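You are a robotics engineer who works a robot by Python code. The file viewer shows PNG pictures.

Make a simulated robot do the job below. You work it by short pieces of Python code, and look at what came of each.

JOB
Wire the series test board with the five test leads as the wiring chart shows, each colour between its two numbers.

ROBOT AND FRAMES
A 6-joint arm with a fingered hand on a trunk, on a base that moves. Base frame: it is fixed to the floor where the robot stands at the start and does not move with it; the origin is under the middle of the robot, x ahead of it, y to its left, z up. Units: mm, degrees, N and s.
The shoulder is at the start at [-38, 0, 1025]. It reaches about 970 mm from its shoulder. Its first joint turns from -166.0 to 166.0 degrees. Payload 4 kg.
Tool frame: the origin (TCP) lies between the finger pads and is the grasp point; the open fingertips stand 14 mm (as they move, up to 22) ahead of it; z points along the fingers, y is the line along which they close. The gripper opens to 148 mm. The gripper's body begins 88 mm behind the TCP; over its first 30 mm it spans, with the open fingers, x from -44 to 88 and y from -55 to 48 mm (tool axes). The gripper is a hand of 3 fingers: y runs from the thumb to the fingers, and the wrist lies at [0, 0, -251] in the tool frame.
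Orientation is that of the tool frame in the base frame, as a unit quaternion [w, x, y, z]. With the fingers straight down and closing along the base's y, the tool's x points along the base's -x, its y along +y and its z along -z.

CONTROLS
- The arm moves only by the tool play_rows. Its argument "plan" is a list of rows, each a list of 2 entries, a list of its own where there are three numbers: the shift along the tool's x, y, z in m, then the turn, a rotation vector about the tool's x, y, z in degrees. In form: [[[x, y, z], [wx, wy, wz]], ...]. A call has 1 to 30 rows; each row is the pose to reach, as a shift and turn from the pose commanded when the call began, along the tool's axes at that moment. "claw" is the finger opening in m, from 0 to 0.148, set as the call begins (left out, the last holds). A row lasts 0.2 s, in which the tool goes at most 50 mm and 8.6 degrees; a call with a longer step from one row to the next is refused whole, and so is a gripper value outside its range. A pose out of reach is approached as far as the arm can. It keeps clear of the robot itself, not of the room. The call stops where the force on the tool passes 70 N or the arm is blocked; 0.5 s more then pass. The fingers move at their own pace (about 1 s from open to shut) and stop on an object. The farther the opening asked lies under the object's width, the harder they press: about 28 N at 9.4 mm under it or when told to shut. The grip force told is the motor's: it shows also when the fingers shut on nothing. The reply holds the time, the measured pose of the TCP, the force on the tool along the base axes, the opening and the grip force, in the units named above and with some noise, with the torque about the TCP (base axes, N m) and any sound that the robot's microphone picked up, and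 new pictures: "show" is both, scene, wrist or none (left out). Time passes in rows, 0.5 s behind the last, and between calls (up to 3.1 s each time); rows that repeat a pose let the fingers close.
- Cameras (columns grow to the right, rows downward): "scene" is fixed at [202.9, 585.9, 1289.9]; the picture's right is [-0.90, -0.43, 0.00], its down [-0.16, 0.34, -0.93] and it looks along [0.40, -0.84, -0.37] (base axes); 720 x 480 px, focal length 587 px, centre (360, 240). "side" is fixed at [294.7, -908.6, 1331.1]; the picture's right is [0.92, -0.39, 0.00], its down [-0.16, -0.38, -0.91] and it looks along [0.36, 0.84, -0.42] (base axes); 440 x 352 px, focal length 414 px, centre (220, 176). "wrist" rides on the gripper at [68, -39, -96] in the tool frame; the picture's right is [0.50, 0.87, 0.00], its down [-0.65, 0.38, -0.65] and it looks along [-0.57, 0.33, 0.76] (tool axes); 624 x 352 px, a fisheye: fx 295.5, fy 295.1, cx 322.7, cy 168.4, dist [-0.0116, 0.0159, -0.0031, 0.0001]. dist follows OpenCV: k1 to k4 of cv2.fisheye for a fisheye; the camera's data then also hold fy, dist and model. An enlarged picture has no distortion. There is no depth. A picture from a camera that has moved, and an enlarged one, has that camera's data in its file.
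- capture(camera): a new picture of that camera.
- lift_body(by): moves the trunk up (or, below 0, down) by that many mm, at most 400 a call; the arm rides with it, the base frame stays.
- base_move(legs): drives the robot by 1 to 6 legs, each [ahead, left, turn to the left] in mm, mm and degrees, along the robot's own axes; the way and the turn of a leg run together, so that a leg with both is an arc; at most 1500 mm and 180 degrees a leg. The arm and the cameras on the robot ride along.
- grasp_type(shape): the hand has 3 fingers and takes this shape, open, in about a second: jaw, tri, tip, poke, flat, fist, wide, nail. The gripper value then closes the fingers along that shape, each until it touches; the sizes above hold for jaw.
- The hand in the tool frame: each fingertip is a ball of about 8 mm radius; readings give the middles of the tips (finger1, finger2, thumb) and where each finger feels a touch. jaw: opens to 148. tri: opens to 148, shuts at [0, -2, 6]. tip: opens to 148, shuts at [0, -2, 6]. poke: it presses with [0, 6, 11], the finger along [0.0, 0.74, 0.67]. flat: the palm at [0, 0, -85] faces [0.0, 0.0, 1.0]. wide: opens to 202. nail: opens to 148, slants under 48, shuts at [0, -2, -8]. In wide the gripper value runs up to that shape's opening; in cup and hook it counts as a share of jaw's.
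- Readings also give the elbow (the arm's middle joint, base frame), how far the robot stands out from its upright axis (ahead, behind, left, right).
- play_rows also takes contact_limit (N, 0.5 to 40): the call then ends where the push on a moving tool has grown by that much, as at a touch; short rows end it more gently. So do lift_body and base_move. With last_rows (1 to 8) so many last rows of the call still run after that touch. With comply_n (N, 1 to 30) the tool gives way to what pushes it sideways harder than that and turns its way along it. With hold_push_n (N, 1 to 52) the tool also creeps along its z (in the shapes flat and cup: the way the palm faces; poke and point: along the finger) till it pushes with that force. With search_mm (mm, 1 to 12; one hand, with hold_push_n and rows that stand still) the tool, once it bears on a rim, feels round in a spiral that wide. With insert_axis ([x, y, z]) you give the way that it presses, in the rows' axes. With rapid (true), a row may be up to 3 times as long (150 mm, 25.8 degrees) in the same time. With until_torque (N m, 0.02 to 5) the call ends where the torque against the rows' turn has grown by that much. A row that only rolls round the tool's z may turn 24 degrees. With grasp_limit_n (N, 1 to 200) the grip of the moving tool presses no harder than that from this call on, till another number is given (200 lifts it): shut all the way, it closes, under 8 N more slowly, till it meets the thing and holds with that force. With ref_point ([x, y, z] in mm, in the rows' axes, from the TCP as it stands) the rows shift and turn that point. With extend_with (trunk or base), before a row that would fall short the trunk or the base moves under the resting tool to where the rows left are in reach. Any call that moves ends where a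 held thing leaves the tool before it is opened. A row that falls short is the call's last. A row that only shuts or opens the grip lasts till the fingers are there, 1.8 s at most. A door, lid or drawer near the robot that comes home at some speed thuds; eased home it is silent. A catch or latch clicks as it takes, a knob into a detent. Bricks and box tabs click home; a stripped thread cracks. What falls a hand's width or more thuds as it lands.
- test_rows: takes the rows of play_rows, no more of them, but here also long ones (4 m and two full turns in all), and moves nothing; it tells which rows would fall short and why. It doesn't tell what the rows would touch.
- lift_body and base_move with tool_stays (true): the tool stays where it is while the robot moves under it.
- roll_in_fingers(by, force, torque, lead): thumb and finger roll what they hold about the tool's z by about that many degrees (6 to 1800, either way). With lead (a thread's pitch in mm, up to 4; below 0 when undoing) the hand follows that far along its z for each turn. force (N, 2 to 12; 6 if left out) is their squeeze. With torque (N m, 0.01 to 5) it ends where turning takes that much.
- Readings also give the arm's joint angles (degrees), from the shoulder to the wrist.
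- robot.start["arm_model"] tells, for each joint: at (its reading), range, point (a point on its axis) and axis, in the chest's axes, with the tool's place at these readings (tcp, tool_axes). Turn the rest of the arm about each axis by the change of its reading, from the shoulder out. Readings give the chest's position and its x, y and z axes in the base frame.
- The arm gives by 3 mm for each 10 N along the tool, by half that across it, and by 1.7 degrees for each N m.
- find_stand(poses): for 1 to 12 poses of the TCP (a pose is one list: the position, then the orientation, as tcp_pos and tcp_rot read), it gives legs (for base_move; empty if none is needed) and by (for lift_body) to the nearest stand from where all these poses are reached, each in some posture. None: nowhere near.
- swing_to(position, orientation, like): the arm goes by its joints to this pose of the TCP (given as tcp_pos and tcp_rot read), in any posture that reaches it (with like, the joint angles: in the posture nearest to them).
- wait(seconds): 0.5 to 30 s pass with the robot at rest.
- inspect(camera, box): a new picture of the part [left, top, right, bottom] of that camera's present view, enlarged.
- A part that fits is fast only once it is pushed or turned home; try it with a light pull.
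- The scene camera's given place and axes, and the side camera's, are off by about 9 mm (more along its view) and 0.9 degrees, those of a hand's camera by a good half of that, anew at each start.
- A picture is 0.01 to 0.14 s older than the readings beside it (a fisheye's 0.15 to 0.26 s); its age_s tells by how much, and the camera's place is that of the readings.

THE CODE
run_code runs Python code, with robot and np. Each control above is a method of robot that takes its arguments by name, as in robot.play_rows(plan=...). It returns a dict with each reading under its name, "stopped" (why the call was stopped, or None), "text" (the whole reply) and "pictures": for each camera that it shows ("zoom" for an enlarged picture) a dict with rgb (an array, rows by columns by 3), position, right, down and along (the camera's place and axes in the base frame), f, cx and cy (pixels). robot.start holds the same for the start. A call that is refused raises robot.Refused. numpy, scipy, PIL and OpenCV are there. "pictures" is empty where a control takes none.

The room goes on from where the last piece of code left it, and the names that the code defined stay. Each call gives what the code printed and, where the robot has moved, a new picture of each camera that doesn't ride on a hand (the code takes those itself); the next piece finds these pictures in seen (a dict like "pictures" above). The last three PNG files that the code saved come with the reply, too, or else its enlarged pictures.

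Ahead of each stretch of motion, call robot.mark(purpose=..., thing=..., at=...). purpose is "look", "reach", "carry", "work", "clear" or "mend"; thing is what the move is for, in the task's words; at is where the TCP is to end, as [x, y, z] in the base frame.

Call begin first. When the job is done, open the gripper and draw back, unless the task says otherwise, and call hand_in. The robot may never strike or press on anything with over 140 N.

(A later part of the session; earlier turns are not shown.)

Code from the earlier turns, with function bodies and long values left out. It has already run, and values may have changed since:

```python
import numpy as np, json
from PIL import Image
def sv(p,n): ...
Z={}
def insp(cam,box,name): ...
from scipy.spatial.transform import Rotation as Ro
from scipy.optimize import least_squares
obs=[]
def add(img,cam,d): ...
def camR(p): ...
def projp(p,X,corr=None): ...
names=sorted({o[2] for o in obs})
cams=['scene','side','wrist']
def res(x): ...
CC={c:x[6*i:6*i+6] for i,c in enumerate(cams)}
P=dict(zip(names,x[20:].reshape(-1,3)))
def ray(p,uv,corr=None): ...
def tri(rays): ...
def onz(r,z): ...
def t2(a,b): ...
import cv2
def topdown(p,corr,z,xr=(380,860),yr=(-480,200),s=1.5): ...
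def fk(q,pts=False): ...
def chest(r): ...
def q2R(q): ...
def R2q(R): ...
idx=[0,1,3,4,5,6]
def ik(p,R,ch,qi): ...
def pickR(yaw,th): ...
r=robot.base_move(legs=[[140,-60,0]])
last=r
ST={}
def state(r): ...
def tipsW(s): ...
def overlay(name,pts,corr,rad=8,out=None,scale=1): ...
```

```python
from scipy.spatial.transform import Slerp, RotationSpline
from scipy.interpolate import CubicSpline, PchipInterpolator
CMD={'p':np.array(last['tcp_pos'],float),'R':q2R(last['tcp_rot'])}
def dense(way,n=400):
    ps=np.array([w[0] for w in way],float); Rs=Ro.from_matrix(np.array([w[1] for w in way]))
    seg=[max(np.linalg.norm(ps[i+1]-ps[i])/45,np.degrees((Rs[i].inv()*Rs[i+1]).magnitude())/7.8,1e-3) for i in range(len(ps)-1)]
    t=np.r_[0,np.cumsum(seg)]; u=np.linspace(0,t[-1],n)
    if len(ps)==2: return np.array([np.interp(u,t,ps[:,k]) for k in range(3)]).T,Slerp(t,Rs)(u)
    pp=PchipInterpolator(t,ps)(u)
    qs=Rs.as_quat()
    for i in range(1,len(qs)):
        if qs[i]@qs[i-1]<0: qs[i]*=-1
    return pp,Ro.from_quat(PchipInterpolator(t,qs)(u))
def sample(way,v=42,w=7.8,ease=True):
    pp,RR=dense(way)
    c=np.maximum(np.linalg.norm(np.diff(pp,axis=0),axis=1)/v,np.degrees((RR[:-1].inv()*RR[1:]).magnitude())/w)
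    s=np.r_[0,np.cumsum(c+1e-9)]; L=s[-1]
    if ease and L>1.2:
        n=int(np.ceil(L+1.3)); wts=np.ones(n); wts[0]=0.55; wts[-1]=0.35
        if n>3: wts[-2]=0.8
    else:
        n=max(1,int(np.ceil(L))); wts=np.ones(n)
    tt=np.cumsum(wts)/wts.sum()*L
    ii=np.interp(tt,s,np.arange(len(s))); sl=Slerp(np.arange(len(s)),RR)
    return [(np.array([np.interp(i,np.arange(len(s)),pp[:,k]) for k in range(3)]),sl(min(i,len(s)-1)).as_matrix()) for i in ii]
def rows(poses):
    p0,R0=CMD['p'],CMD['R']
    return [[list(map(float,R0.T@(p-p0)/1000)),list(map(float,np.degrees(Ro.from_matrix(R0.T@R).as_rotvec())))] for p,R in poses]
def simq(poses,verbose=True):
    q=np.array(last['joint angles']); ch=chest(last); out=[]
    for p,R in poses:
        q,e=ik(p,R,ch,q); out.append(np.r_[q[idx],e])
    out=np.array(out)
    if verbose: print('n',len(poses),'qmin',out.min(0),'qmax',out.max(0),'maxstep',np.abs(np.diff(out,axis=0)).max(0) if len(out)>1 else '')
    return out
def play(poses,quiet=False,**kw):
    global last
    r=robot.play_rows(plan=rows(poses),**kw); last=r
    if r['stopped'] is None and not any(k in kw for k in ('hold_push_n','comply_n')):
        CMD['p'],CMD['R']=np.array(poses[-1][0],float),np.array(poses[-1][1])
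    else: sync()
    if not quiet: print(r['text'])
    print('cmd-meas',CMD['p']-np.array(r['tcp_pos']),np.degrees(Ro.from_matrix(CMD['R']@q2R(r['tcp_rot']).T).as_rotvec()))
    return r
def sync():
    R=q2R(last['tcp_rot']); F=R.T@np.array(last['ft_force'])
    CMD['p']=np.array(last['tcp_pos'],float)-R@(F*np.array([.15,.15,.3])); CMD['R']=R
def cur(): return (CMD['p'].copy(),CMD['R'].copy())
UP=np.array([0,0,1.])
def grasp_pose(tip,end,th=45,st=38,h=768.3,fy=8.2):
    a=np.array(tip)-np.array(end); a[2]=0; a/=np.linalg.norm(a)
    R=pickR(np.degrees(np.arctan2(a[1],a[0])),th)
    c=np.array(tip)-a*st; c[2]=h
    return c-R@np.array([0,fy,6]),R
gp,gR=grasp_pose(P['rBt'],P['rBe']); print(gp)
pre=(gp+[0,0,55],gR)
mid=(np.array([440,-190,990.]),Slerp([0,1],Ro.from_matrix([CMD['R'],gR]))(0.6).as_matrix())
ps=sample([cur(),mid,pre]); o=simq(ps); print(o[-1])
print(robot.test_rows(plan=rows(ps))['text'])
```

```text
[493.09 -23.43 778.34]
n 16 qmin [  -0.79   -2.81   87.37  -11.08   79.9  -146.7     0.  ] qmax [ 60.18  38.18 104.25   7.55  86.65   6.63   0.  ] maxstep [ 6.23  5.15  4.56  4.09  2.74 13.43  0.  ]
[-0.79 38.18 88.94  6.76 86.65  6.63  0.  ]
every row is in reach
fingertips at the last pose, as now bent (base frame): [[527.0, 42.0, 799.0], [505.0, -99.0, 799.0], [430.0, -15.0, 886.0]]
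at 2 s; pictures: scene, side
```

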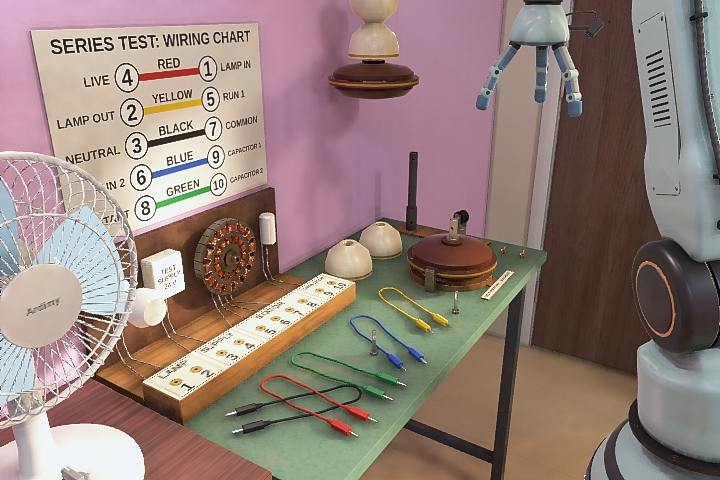

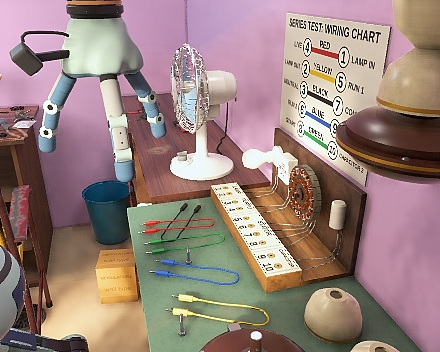

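```python
robot.mark(purpose='reach',thing='red test lead, first plug',at=list(map(float,gp)))
r=play(ps,claw=0.024,show='wrist'); ST['t2']=state(r)
sv(r['pictures']['wrist'],'w.png')
insp('wrist',[200,40,460,300],'w5')
insp('scene',[270,260,450,440],'h3')
```

```text
time: 5.2
tcp_pos: [493.2, -24.7, 832.9]
tcp_rot: [-0.29, 0.7, 0.602, -0.252]
ft_force: [1.3, 0.0, 0.1]
wrist_torque: [0.01, 0.0, -0.02]
width: 23.8
grip_force: 0.1
shape: jaw
fingertips: [[17.4, 9.5, 6.3], [-17.4, 9.6, 6.2], [-0.2, -20.4, 5.7]]
joint angles: [-1.0, 38.4, 0.0, 89.0, 6.5, 86.6, 6.8]
elbow: [407.3, -56.4, 1239.2]
joints allow a turn about the tool's z of: [160.0, -170.0]
trunk travel left (down, up): [-175.0, 142.0]
robot x, y, heading: [139.8, -56.6, 0.2]
stands out: [586.0, 313.0, 359.0, 260.0]
chest position: [71.8, -59.4, 1030.4]
chest axes: [[0.9823, 0.0017, -0.1875], [-0.0017, 1.0, 0.0], [0.1875, 0.0003, 0.9823]]
cmd-meas [-0.11  1.27  0.44] [ 0.18 -0.22 -0.33]
w5 607.0 291.7 307.3 (624, 624, 3)
h3 1564.8 360.0 -53.3 (480, 720, 3)
at 5 s; pictures: scene, side, w.png, w5.png, h3.png
```

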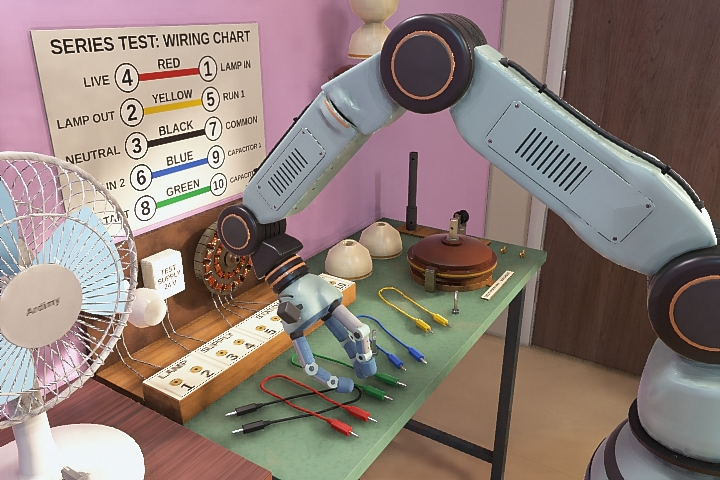

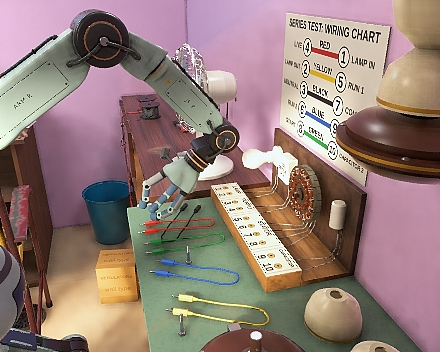

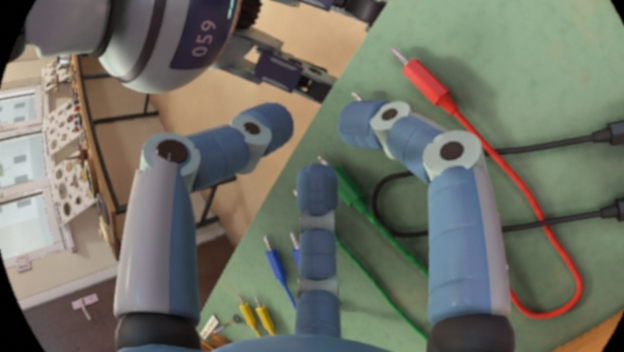

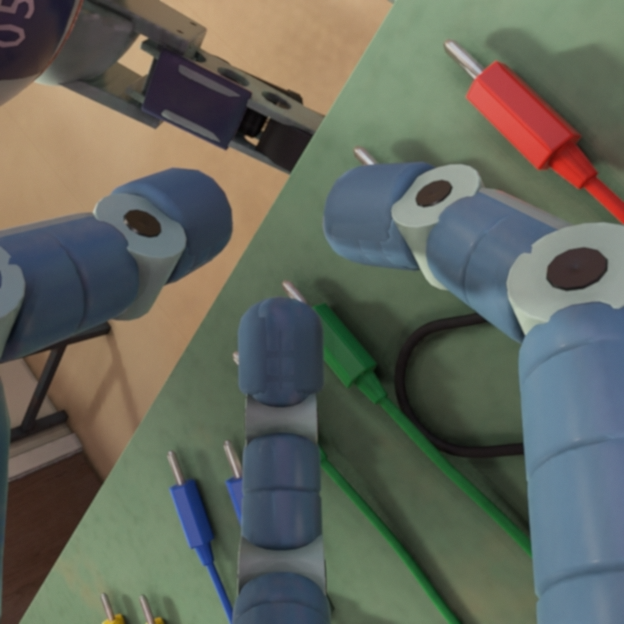

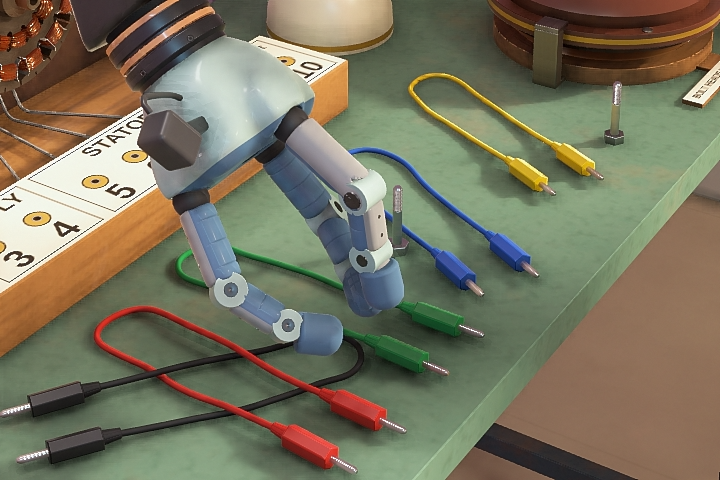

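```python
add('w5','wrist',{'rAt':(446,42),'rAe':(585,182),'rBt':(355,150),'gAt':(283,282),'gAe':(380,400),'bBt':(169,452),'bAt':(226,441),'yBt':(105,594),'yAt':(142,596)})
add('w4','wrist',{'S10':(49,460),'S9':(83,478),'S8':(125,500),'S7':(155,515),'S6':(183,530),'S5':(211,545),'S4':(246,563),'S3':(270,576),'S2':(302,592),'S1':(324,604),
 'yBt':(193,232),'yAt':(212,275),'bBt':(319,305),'bAt':(330,341),'gBt':(374,347),'gAt':(403,370),'rBt':(443,395),'rAt':(463,418),'kBt':(394,537),'kAt':(360,544),'bolt2':(114,224),'bolt1':(264,410)})
known=[]  # (img,cam,X,uv,sigma)
T=tipsW(ST['t1'])
for X,uv in zip(T,[(642,362),(87,325),(433,285)]): known.append(('h1','scene',X,np.array(uv,float),4))
for X,uv in zip(T,[(51,174),(377.5,133),(279,258)]): known.append(('h2','side',X,np.array(uv,float),3))
def BA():
    global CC,P,names,xs,ZS,ZP
    names=sorted({o[2] for o in obs})
    wimgs=sorted({o[0] for o in obs if o[1]=='wrist'})
    nw=len(wimgs)
    def res(x):
        C={c:x[6*i:6*i+6] for i,c in enumerate(cams)}
        W=dict(zip(wimgs,x[20:20+6*nw].reshape(-1,6)))
        Pp=dict(zip(names,x[20+6*nw:].reshape(-1,3)))
        r=[]
        for img,cam,k,uv in obs: r+=list((projp(Z[img],Pp[k],C[cam]+(W[img] if cam=='wrist' else 0))-uv)/1.0)
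        for img,cam,X,uv,sg in known: r+=list((projp(Z[img],X,C[cam])-uv)/sg)
        for c in cams:
            s=0.55 if c=='wrist' else 1
            r+=list(C[c][:3]/(np.array([5,5,8])*s))+list(C[c][3:]/(0.55*s))
        for w in wimgs: r+=list(W[w][:3]/0.3)+list(W[w][3:]/0.06)
        for k in names:
            if k[0]=='S': r.append((Pp[k][2]-x[18])/0.2)
            elif k[:4]!='bolt' and len(k)==3: r.append((Pp[k][2]-x[19])/0.7)
        return np.array(r)
    x0=np.r_[np.concatenate([CC[c] for c in cams]),800,766,np.zeros(6*nw),np.concatenate([P.get(k,np.array([600,-100,800.])) for k in names])]
    s=least_squares(res,x0,loss='soft_l1',f_scale=1.5); x=s.x
    CC={c:x[6*i:6*i+6] for i,c in enumerate(cams)}; P=dict(zip(names,x[20+6*nw:].reshape(-1,3))); ZS,ZP=x[18:20]
    cov=np.linalg.inv(s.jac.T@s.jac); sd=np.sqrt(np.diag(cov))
    print(CC,x[18:20],'rms',np.sqrt(np.mean(s.fun**2)),'sd',sd[:20],sd[20+6*nw:20+6*nw+3]); print(x[20:20+6*nw].reshape(-1,6))
BA()
for k in ['S1','S4','S10','rAt','rAe','rBt','rBe','bolt1']: print(k,P[k])
overlay('w5',tipsW(ST['t2']),CC['wrist'])
insp('scene',[310,350,400,410],'h4'); overlay('h4',tipsW(ST['t2']),CC['scene'])
insp('side',[130,180,205,240],'h5'); overlay('h5',tipsW(ST['t2']),CC['side'],scale=2)
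```

```text
{'scene': array([ 2.78, -0.95, -9.72,  0.24,  0.25,  0.08]), 'side': array([ 3.8 ,  4.53, -3.37,  0.12,  0.05, -0.04]), 'wrist': array([ 2.92,  3.53, -4.25,  0.26,  0.01,  0.21])} [799.02 764.24] rms 0.5790703192069937 sd [2.78 1.7  2.79 0.12 0.17 0.11 1.58 1.07 1.61 0.07 0.12 0.15 1.35 1.4  0.78 0.12 0.14 0.14 1.41 1.22] [1.21 1.67 1.42]
[[ 0.08 -0.15  0.05  0.09  0.02  0.05]
 [-0.01  0.04  0.09  0.01 -0.01  0.  ]
 [-0.03  0.14 -0.17 -0.08 -0.01 -0.05]]
S1 [733.82  69.32 798.98]
S4 [718.04 -57.6  799.01]
S10 [ 685.98 -311.89  799.04]
rAt [467.39  23.56 763.71]
rAe [520.5   12.83 764.94]
rBt [457.71 -14.9  763.83]
rBe [510.79 -23.3  764.45]
bolt1 [ 534.56 -176.12  803.79]
h4 4694.3 400.0 -880.0 (480, 720, 3)
h5 2426.9 528.0 -23.5 (352, 440, 3)
at 5 s; pictures: w5.png, h4.png, h5.png
```

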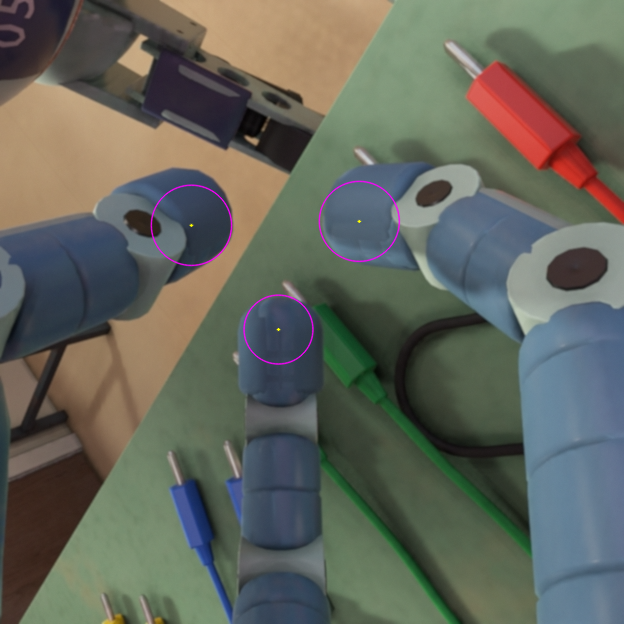

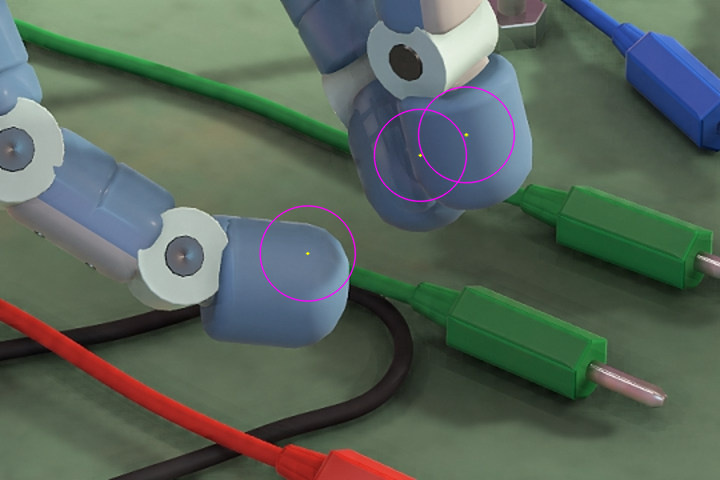

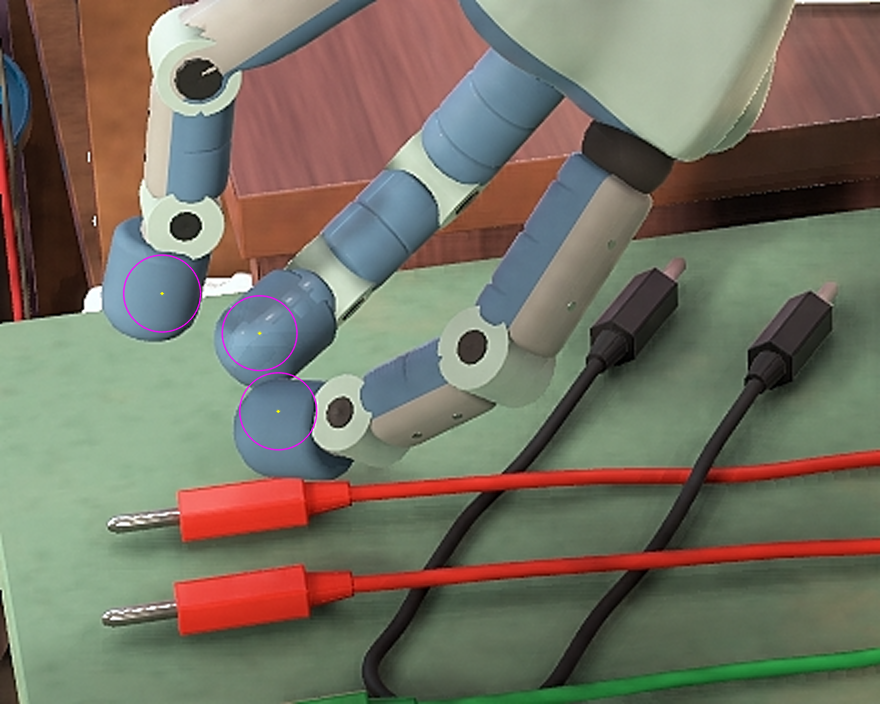

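```python
gp,gR=grasp_pose(P['rBt'],P['rBe']); print(gp)
r=play(sample([cur(),(gp+[0,0,12],gR)],v=25),quiet=True)
r=play([(gp+[0,0,z],gR) for z in (8,5,3,1.5,0,-1.5,-3,-4)],contact_limit=3,show='wrist'); ST['t3']=state(r)
print(tipsW(ST['t3']))
insp('wrist',[230,30,430,230],'w6')
insp('scene',[305,375,395,435],'h4'); overlay('h4',tipsW(ST['t3']),CC['scene'])
insp('side',[130,195,205,255],'h5'); overlay('h5',tipsW(ST['t3']),CC['side'],scale=2)
```

```text
[493.7  -20.6  778.34]
cmd-meas [0.7  2.8  0.74] [ 0.22 -0.04 -0.39]
time: 8.2
tcp_pos: [493.8, -22.0, 778.5]
tcp_rot: [-0.289, 0.701, 0.602, -0.251]
ft_force: [-0.1, 0.1, 1.2]
wrist_torque: [0.01, -0.01, 0.0]
width: 24.0
grip_force: 0.1
shape: jaw
fingertips: [[17.1, 9.2, 6.3], [-17.1, 9.3, 6.2], [-0.2, -20.4, 5.7]]
touch: [[13.2, 13.2, 14.3], -, -]
joint angles: [-1.1, 44.0, 0.0, 88.1, 6.7, 81.7, 6.3]
elbow: [431.2, -53.3, 1209.2]
joints allow a turn about the tool's z of: [160.0, -170.0]
trunk travel left (down, up): [-175.0, 142.0]
robot x, y, heading: [139.8, -56.6, 0.2]
stands out: [586.0, 313.0, 359.0, 260.0]
chest position: [71.7, -59.4, 1030.4]
chest axes: [[0.9823, 0.0017, -0.1874], [-0.0017, 1.0, 0.0], [0.1874, 0.0003, 0.9823]]
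stopped in row 6: the force on the tool changed by as much as was asked; the commanded pose now lies on the row's line, as far along as the tool got
cmd-meas [-0.07 -0.   -0.26] [0. 0. 0.]
[[498.38  -5.44 767.47]
 [493.4  -39.28 767.61]
 [475.53 -19.4  788.9 ]]
w6 813.9 287.1 438.9 (624, 624, 3)
h4 4694.3 440.0 -1080.0 (480, 720, 3)
h5 2426.9 528.0 -111.5 (352, 440, 3)
at 8 s; pictures: scene, side, w6.png, h4.png, h5.png
```

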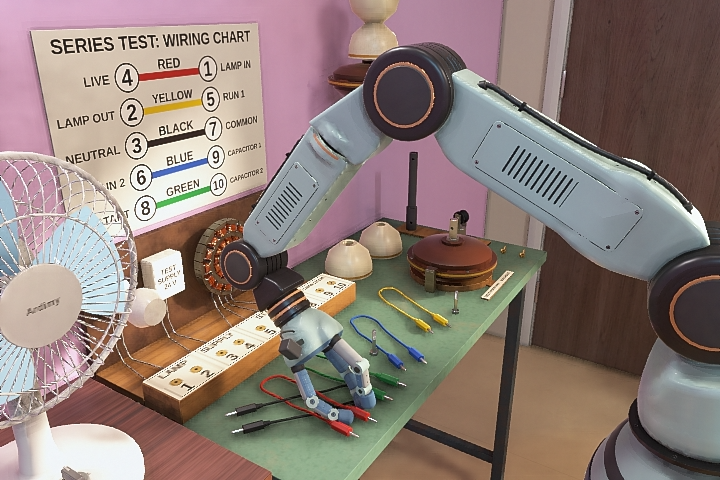

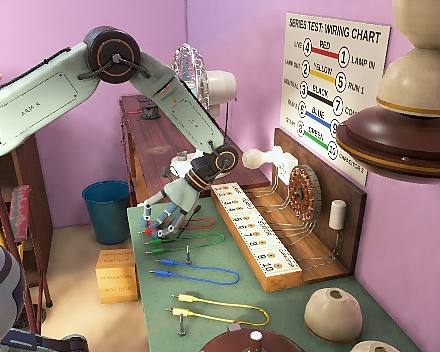

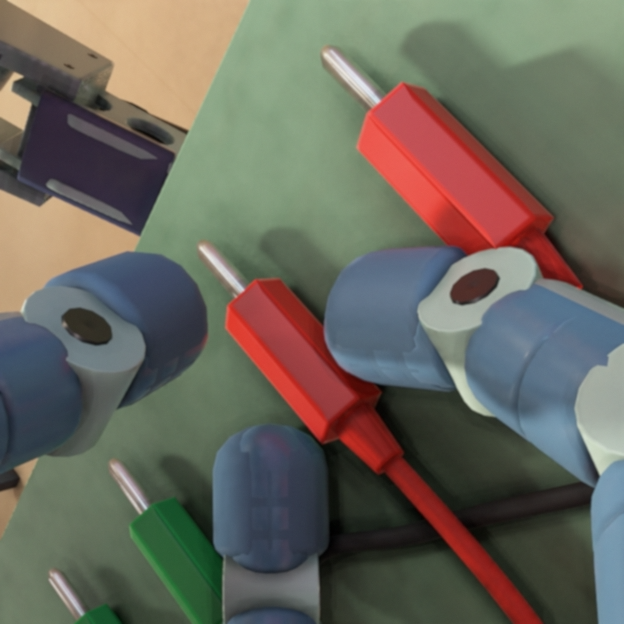

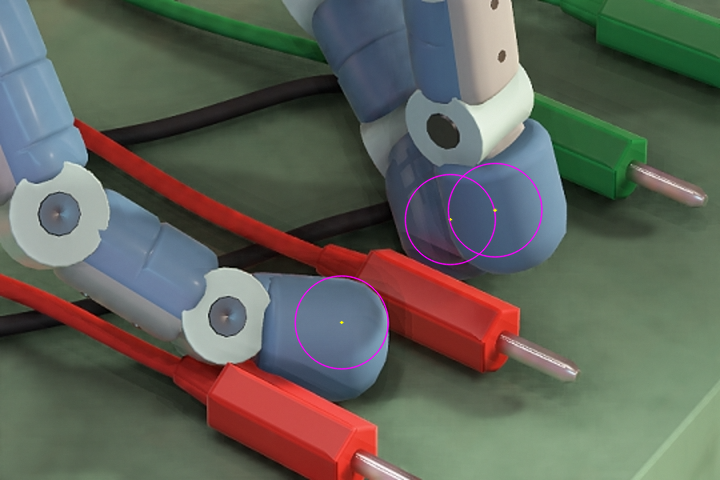

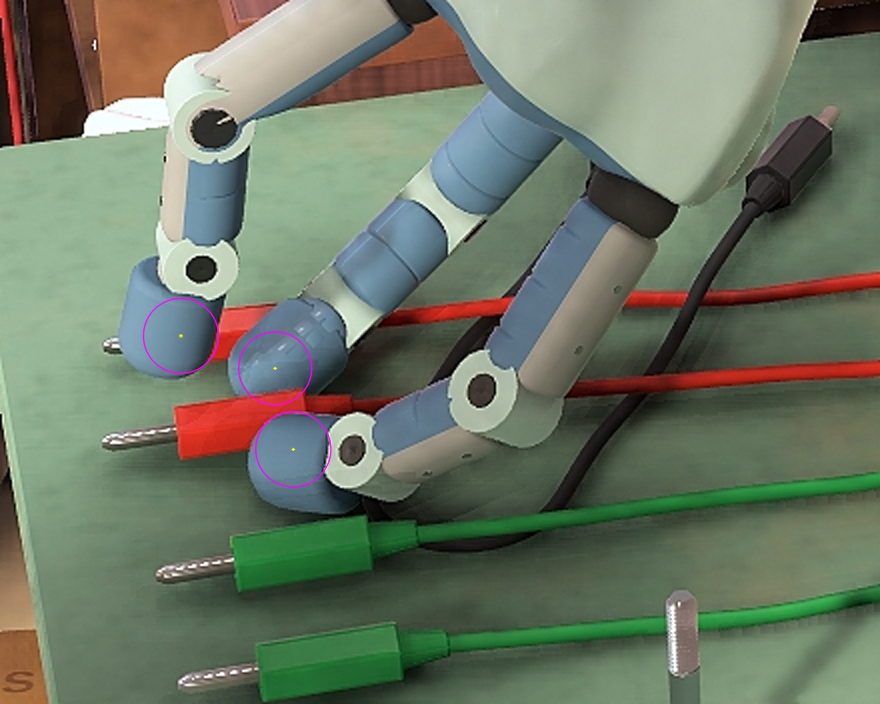

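```python
p,R=cur()
r=play([(p+[0,0,-0.6],R),(p+[0,0,-1.0],R),(p+[0,0,-1.0],R)],claw=0.0,grasp_limit_n=15,show='wrist'); ST['t4']=state(r)
print(tipsW(ST['t4']))
insp('wrist',[230,30,430,230],'w7')
insp('scene',[305,375,395,435],'h4'); overlay('h4',tipsW(ST['t4']),CC['scene'])
insp('side',[130,195,205,255],'h5'); overlay('h5',tipsW(ST['t4']),CC['side'],scale=2)
```

```text
time: 10.1
tcp_pos: [491.0, -22.2, 778.4]
tcp_rot: [-0.289, 0.701, 0.602, -0.251]
ft_force: [-0.1, -0.6, -0.2]
wrist_torque: [0.03, -0.01, -0.03]
width: 6.5
grip_force: 15.4
shape: jaw
fingertips: [[9.9, 2.8, 4.7], [-10.2, 3.6, 3.7], [0.6, -3.2, 3.3]]
touch: [-, [-5.3, 3.9, 8.0], -]
joint angles: [-1.2, 44.0, 0.0, 88.3, 6.7, 81.5, 6.3]
elbow: [430.8, -51.7, 1208.3]
joints allow a turn about the tool's z of: [160.0, -170.0]
trunk travel left (down, up): [-175.0, 142.0]
robot x, y, heading: [139.8, -56.6, 0.2]
stands out: [585.0, 313.0, 359.0, 260.0]
chest position: [71.8, -59.4, 1030.4]
chest axes: [[0.9823, 0.0017, -0.1875], [-0.0017, 1.0, 0.0], [0.1875, 0.0003, 0.9823]]
cmd-meas [ 2.73  0.2  -1.16] [0. 0. 0.]
[[491.15 -12.23 773.06]
 [489.4  -32.29 773.28]
 [486.55 -20.92 778.33]]
w7 813.9 287.1 438.9 (624, 624, 3)
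h4 4694.3 440.0 -1080.0 (480, 720, 3)
h5 2426.9 528.0 -111.5 (352, 440, 3)
at 10 s; pictures: scene, side, w7.png, h4.png, h5.png
```

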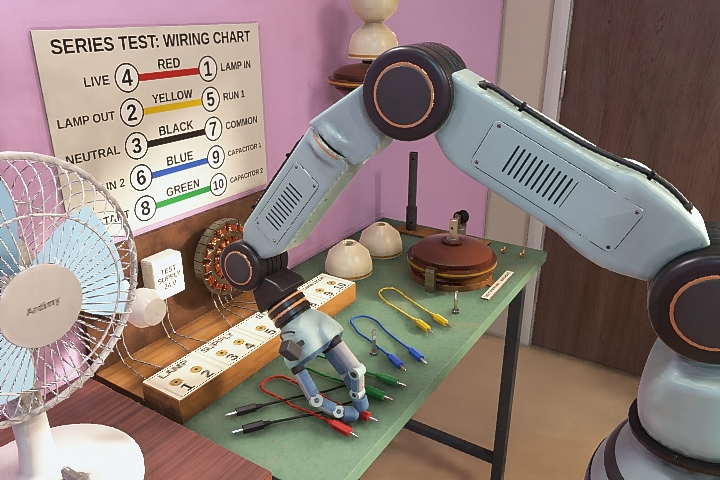

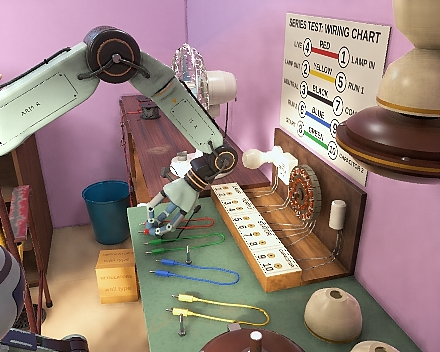

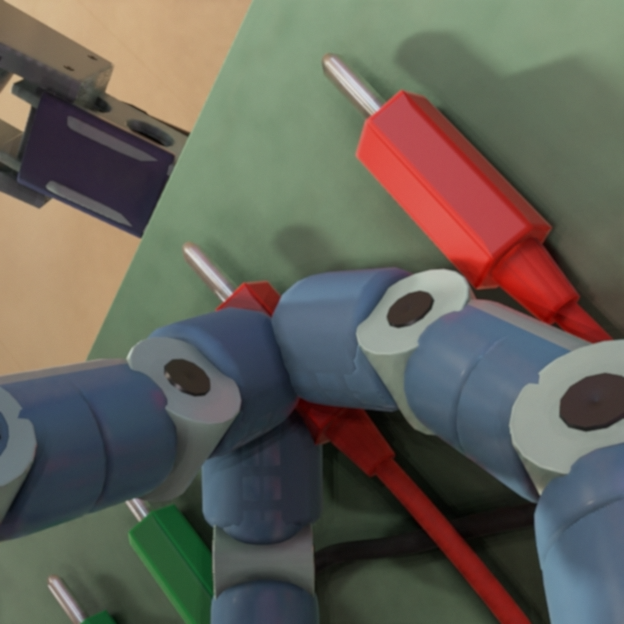

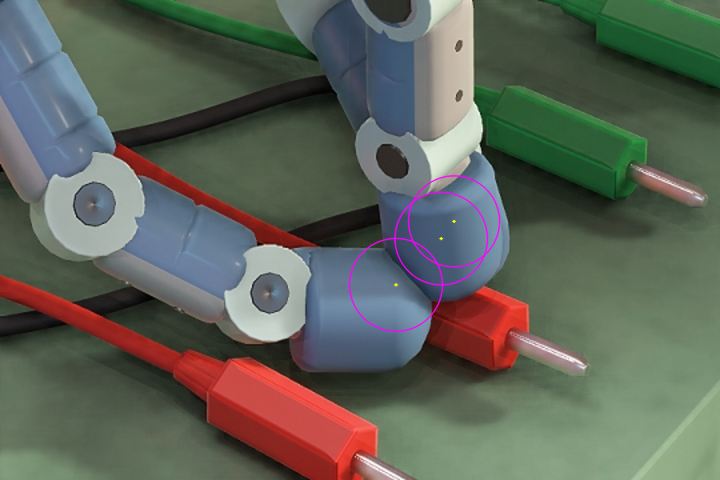

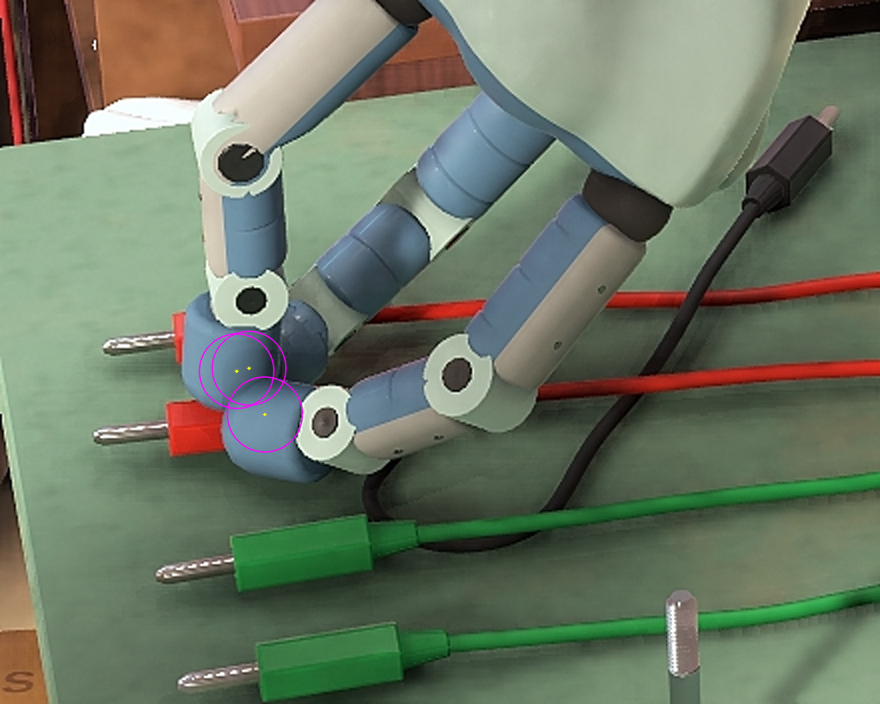

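```python
robot.mark(purpose='mend',thing='red test lead, first plug',at=list(map(float,gp)))
p,R=cur()
r=play([(p+[0,0,1.0],R),(p+[0,0,1.0],R)],claw=0.020,grasp_limit_n=200,show='wrist'); ST['t5']=state(r)
print(tipsW(ST['t5']))
insp('wrist',[230,30,430,230],'w7'); overlay('w7',tipsW(ST['t5']),CC['wrist'])
insp('scene',[305,375,395,435],'h4'); overlay('h4',tipsW(ST['t5']),CC['scene'])
```

```text
time: 11.4
tcp_pos: [491.0, -22.4, 778.9]
tcp_rot: [-0.289, 0.701, 0.602, -0.251]
ft_force: [-0.1, -0.1, 0.9]
wrist_torque: [-0.03, -0.01, 0.03]
width: 19.8
grip_force: 0.0
shape: jaw
fingertips: [[16.0, 8.9, 6.9], [-16.5, 9.0, 5.7], [-0.1, -18.2, 6.1]]
touch: [-, [-11.9, 12.0, 16.1], -]
joint angles: [-1.2, 44.0, 0.0, 88.3, 6.7, 81.6, 6.3]
elbow: [430.8, -51.7, 1208.3]
joints allow a turn about the tool's z of: [160.0, -170.0]
trunk travel left (down, up): [-175.0, 142.0]
robot x, y, heading: [139.8, -56.6, 0.2]
stands out: [585.0, 313.0, 359.0, 260.0]
chest position: [71.7, -59.4, 1030.4]
chest axes: [[0.9823, 0.0017, -0.1874], [-0.0017, 1.0, 0.0], [0.1874, 0.0003, 0.9823]]
cmd-meas [ 2.73  0.4  -0.66] [0. 0. 0.]
[[494.78  -6.83 767.66]
 [490.83 -39.1  768.57]
 [474.   -19.9  787.46]]
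w7 813.9 287.1 438.9 (624, 624, 3)
h4 4694.3 440.0 -1080.0 (480, 720, 3)
at 12 s; pictures: scene, side, w7.png, h4.png
```

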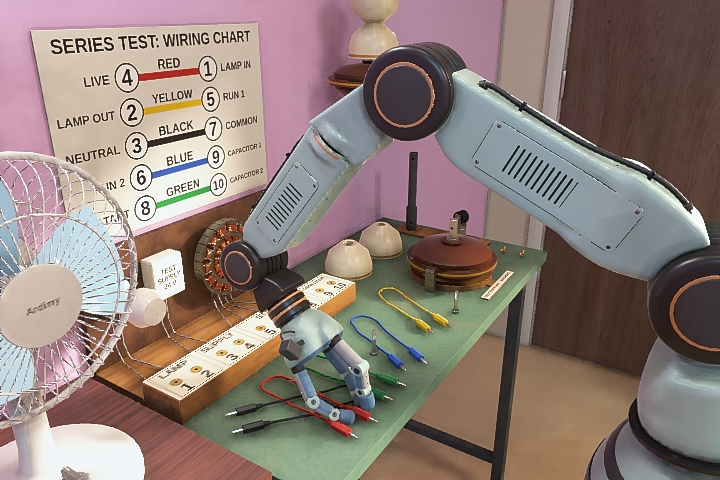

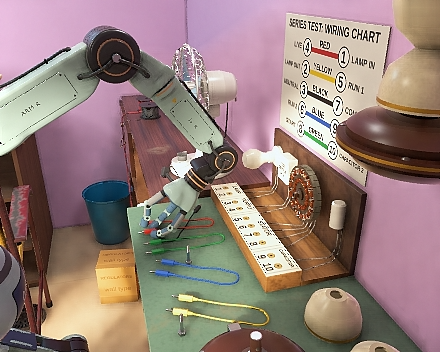

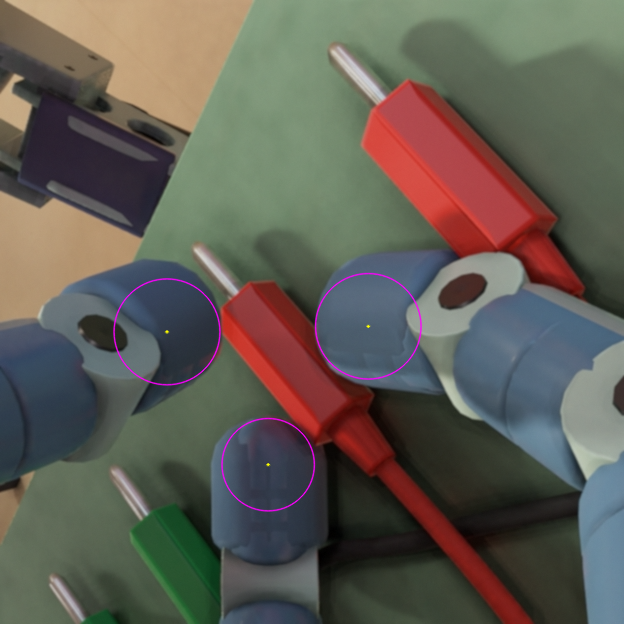

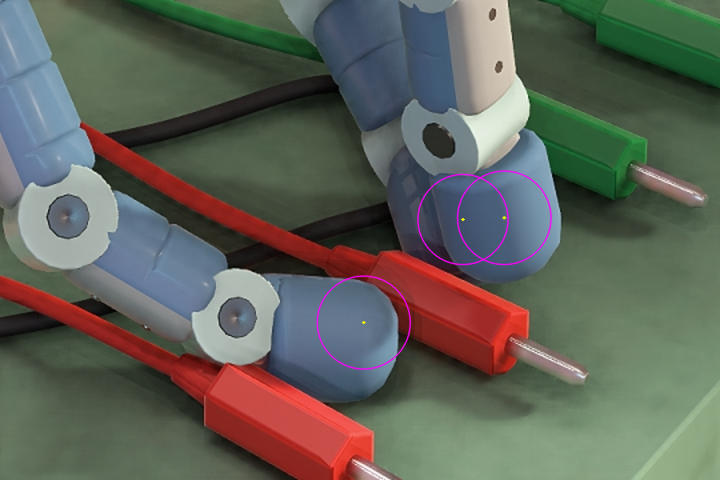

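```python
p,R=cur()
r=play([(p+[0,0,-2.0],R)])
r=play([(p+[0,0,-2.8],R),(p+[0,0,-2.8],R)],claw=0.010,show='wrist'); ST['t6']=state(r)
print(tipsW(ST['t6']))
insp('wrist',[230,30,430,230],'w7'); overlay('w7',tipsW(ST['t6']),CC['wrist'])
insp('scene',[305,375,395,435],'h4'); overlay('h4',tipsW(ST['t6']),CC['scene'])
insp('side',[130,195,205,255],'h5'); overlay('h5',tipsW(ST['t6']),CC['side'],scale=2)
```

```text
time: 12.2
tcp_pos: [491.4, -22.4, 777.9]
tcp_rot: [-0.289, 0.701, 0.602, -0.251]
ft_force: [0.1, 0.2, 2.7]
wrist_torque: [-0.01, 0.01, 0.0]
width: 20.4
grip_force: 0.0
shape: jaw
fingertips: [[14.3, 7.0, 5.1], [-14.6, 8.5, 4.3], [-0.1, -18.2, 6.1]]
touch: [[12.7, 11.8, 14.3], [-12.2, 11.0, 14.9], -]
joint angles: [-1.2, 44.1, 0.0, 88.2, 6.7, 81.5, 6.3]
elbow: [431.0, -52.8, 1208.9]
joints allow a turn about the tool's z of: [160.0, -170.0]
trunk travel left (down, up): [-175.0, 142.0]
robot x, y, heading: [139.8, -56.6, 0.2]
stands out: [585.0, 313.0, 359.0, 260.0]
chest position: [71.7, -59.4, 1030.4]
chest axes: [[0.9823, 0.0017, -0.1873], [-0.0017, 1.0, 0.0], [0.1873, 0.0003, 0.9823]]
cmd-meas [ 2.33  0.4  -1.66] [0. 0. 0.]
time: 13.3
tcp_pos: [492.7, -21.2, 776.4]
tcp_rot: [-0.289, 0.701, 0.602, -0.251]
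ft_force: [0.3, 0.3, 4.1]
wrist_torque: [-0.02, 0.02, 0.0]
width: 9.9
grip_force: 0.0
shape: jaw
fingertips: [[12.3, 4.8, 5.4], [-12.8, 5.1, 5.9], [0.3, -13.2, 5.5]]
touch: [[7.1, 7.7, 12.4], [-8.1, 8.5, 11.0], -]
joint angles: [-1.2, 44.3, 0.0, 88.0, 6.7, 81.5, 6.3]
elbow: [427.8, -52.3, 1206.9]
joints allow a turn about the tool's z of: [160.0, -170.0]
trunk travel left (down, up): [-175.0, 142.0]
robot x, y, heading: [139.8, -56.6, 0.2]
stands out: [586.0, 313.0, 359.0, 260.0]
chest position: [71.7, -59.4, 1030.4]
chest axes: [[0.9823, 0.0017, -0.1874], [-0.0017, 1.0, 0.0], [0.1874, 0.0003, 0.9823]]
cmd-meas [ 1.03 -0.8  -0.96] [0. 0. 0.]
[[494.11  -9.   769.14]
 [490.22 -33.8  768.67]
 [479.67 -18.91 781.84]]
w7 813.9 287.1 438.9 (624, 624, 3)
h4 4694.3 440.0 -1080.0 (480, 720, 3)
h5 2426.9 528.0 -111.5 (352, 440, 3)
at 13 s; pictures: scene, side, w7.png, h4.png, h5.png
```

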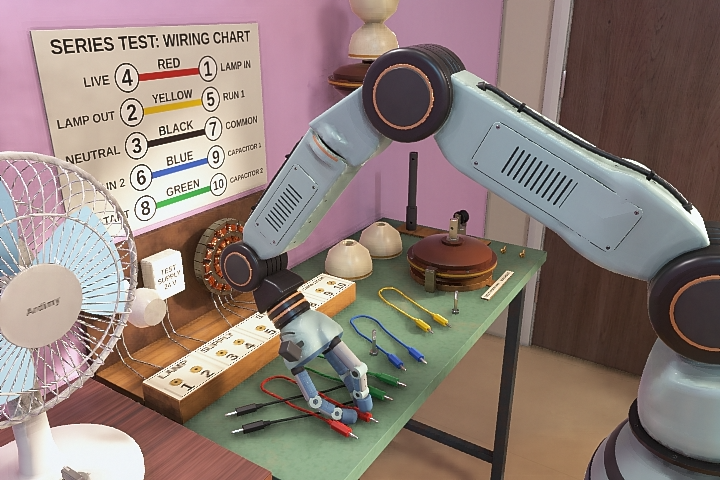

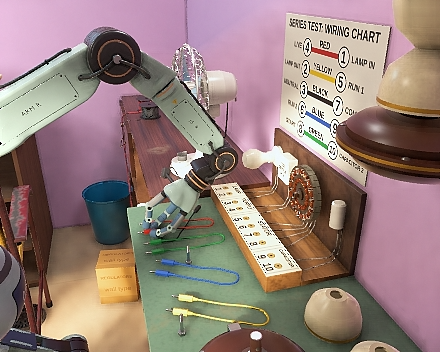

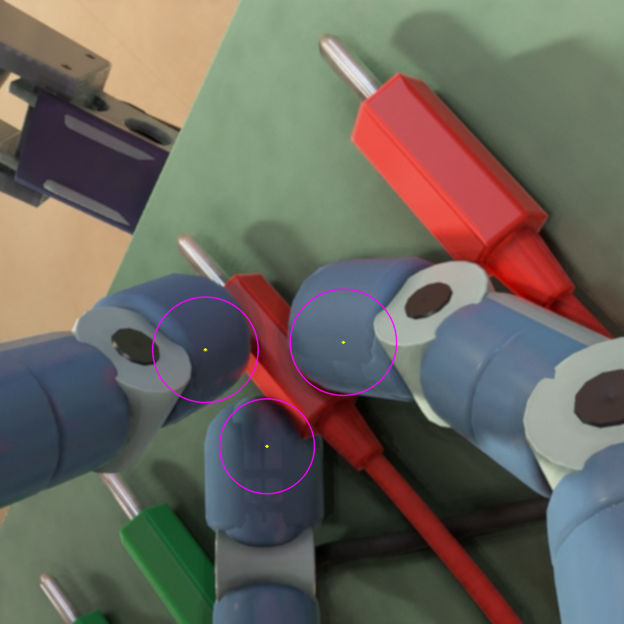

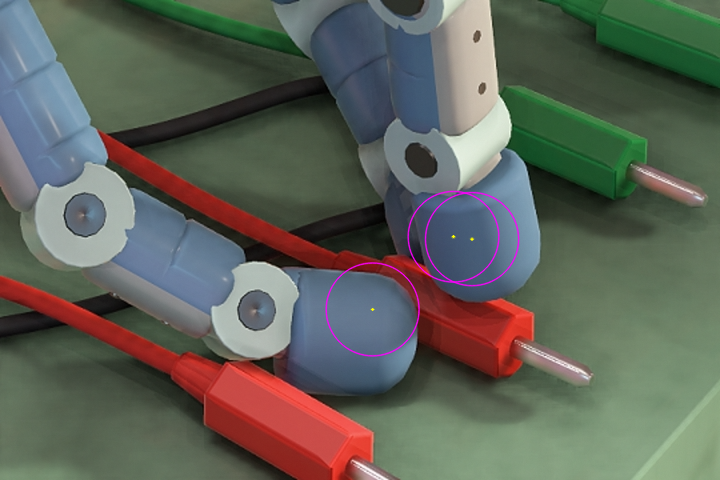

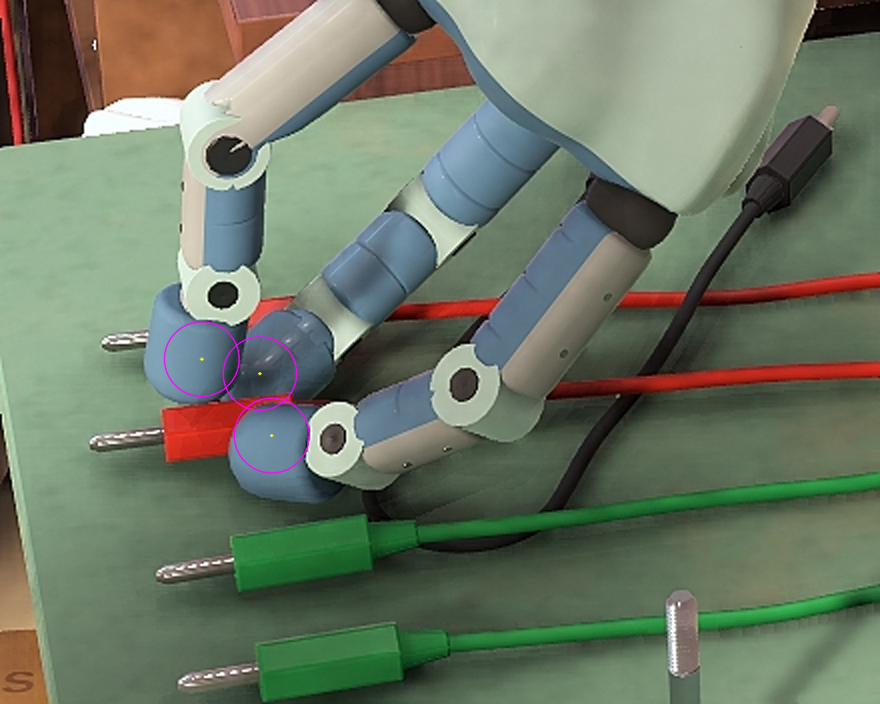

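```python
robot.mark(purpose='carry',thing='red test lead, first plug',at=[float(v) for v in CMD['p']+[0,0,38]])
p,R=cur()
r=play([(p+[0,0,z],R) for z in (0,3,9,18,28,38)],claw=0.0065,show='wrist'); ST['t7']=state(r)
print(tipsW(ST['t7']))
insp('wrist',[230,30,430,230],'w7'); overlay('w7',tipsW(ST['t7']),CC['wrist'])
insp('scene',[305,360,410,430],'h4'); overlay('h4',tipsW(ST['t7']),CC['scene'])
insp('side',[130,185,205,245],'h5'); overlay('h5',tipsW(ST['t7']),CC['side'],scale=2)
```

```text
time: 14.9
tcp_pos: [491.4, -21.0, 798.7]
tcp_rot: [-0.289, 0.701, 0.602, -0.251]
ft_force: [0.4, 0.7, -0.8]
wrist_torque: [0.01, 0.02, -0.02]
width: 8.4
grip_force: 7.9
shape: jaw
fingertips: [[9.4, 2.9, 4.2], [-10.6, 3.1, 3.8], [-0.3, -7.8, 3.0]]
touch: [[5.0, 3.5, 7.1], [-4.5, 2.3, 6.6], -]
joint angles: [-1.2, 41.6, 0.0, 89.0, 6.7, 83.2, 6.6]
elbow: [418.1, -51.5, 1221.8]
joints allow a turn about the tool's z of: [160.0, -170.0]
trunk travel left (down, up): [-175.0, 142.0]
robot x, y, heading: [139.8, -56.6, 0.2]
stands out: [584.0, 313.0, 359.0, 260.0]
chest position: [72.0, -59.4, 1030.4]
chest axes: [[0.9822, 0.0017, -0.1876], [-0.0017, 1.0, 0.0], [0.1876, 0.0003, 0.9822]]
stopped in row 6: the held thing left the tool; the commanded pose is now the measured one
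cmd-meas [-0.02 -0.11  0.16] [0. 0. 0.]
[[491.89 -11.59 793.64]
 [489.32 -31.43 793.86]
 [483.81 -20.14 802.1 ]]
w7 813.9 287.1 438.9 (624, 624, 3)
h4 4023.7 377.1 -822.9 (480, 720, 3)
h5 2426.9 528.0 -52.8 (352, 440, 3)
at 15 s; pictures: scene, side, w7.png, h4.png, h5.png
```

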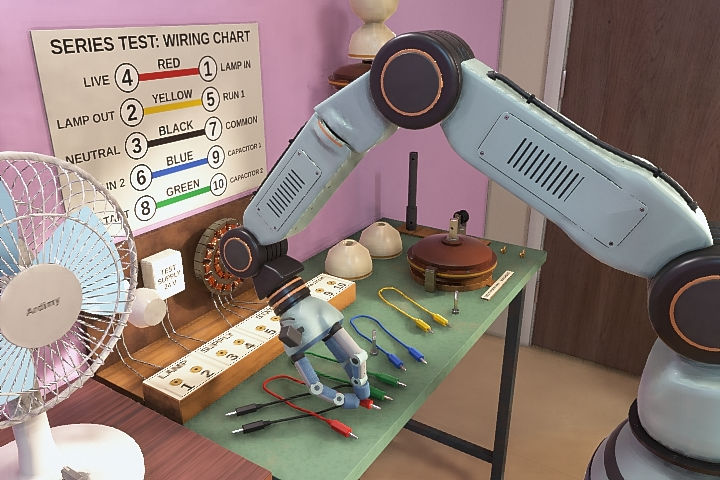

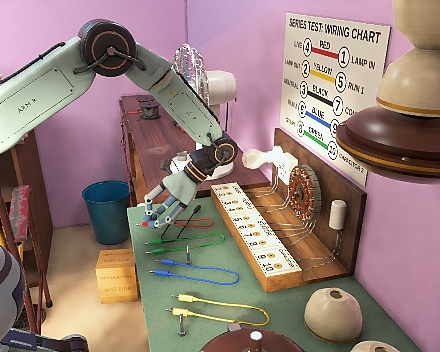

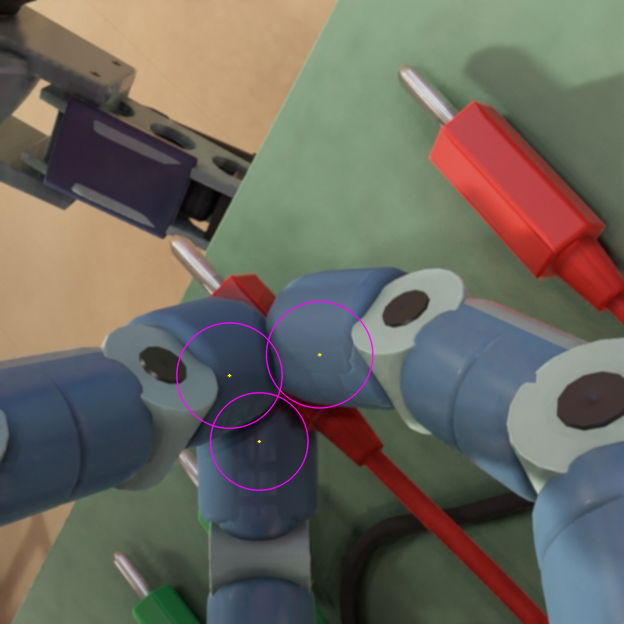

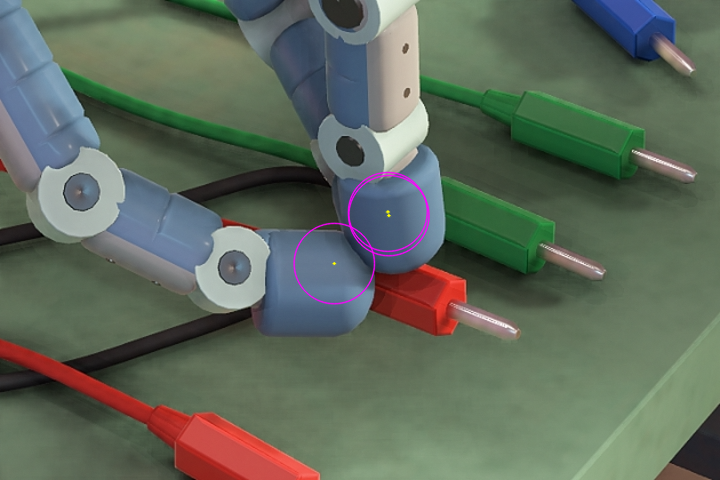

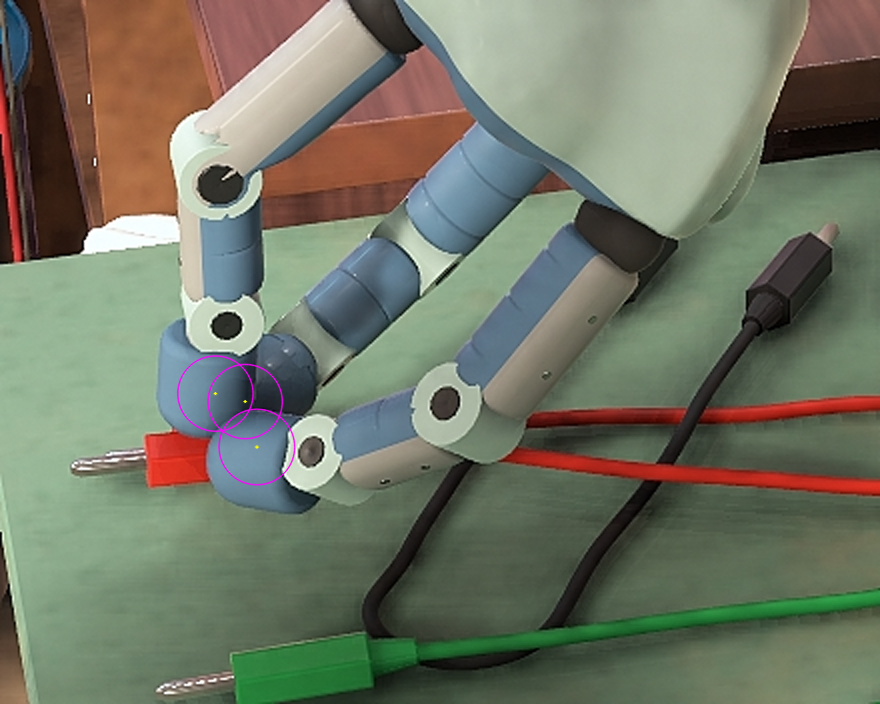

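```python
def rz(img,cam,uv): return ray(Z[img],uv,CC[cam])
s=ST['t7']
X,e=tri([rz('w7','wrist',(173,238)),rz('h4','scene',(519,334)),rz('h5','side',(36,233.5))]); print(X,e,s['R'].T@(X-s['p']))
X2,e=tri([rz('w7','wrist',(215,287)),rz('h4','scene',(450,309)),rz('h5','side',(73.5,229))]); print(X2,e,s['R'].T@(X2-s['p']))
c,d=rz('w7','wrist',(372,457)); ts=np.linspace(80,160,800); Y=c+ts[:,None]*d; dd=np.linalg.norm(Y-X,axis=1)
i=np.where(np.diff(np.sign(dd-53.7)))[0]; print(Y[i],(Y[i]-s['p'])@s['R'],dd.min())
print((X-X2)/np.linalg.norm(X-X2),np.linalg.norm(X-X2))
r=robot.capture(camera='wrist'); sv(r['pictures']['wrist'],'w.png')
```

```text
[452.45 -14.52 788.31] [0.9, 0.7, 0.7] [  0.63 -20.57  35.26]
[467.44 -16.12 788.63] [2.4, 1.2, 1.7] [  1.28 -10.15  24.39]
[[505.38 -23.52 786.56]
 [499.32 -33.32 770.06]] [[ -0.36  18.62  -1.46]
 [-10.88  27.13  13.44]] 52.755747675426306
[-0.99  0.11 -0.02] 15.0715300858459
at 15 s; pictures: w.png
```

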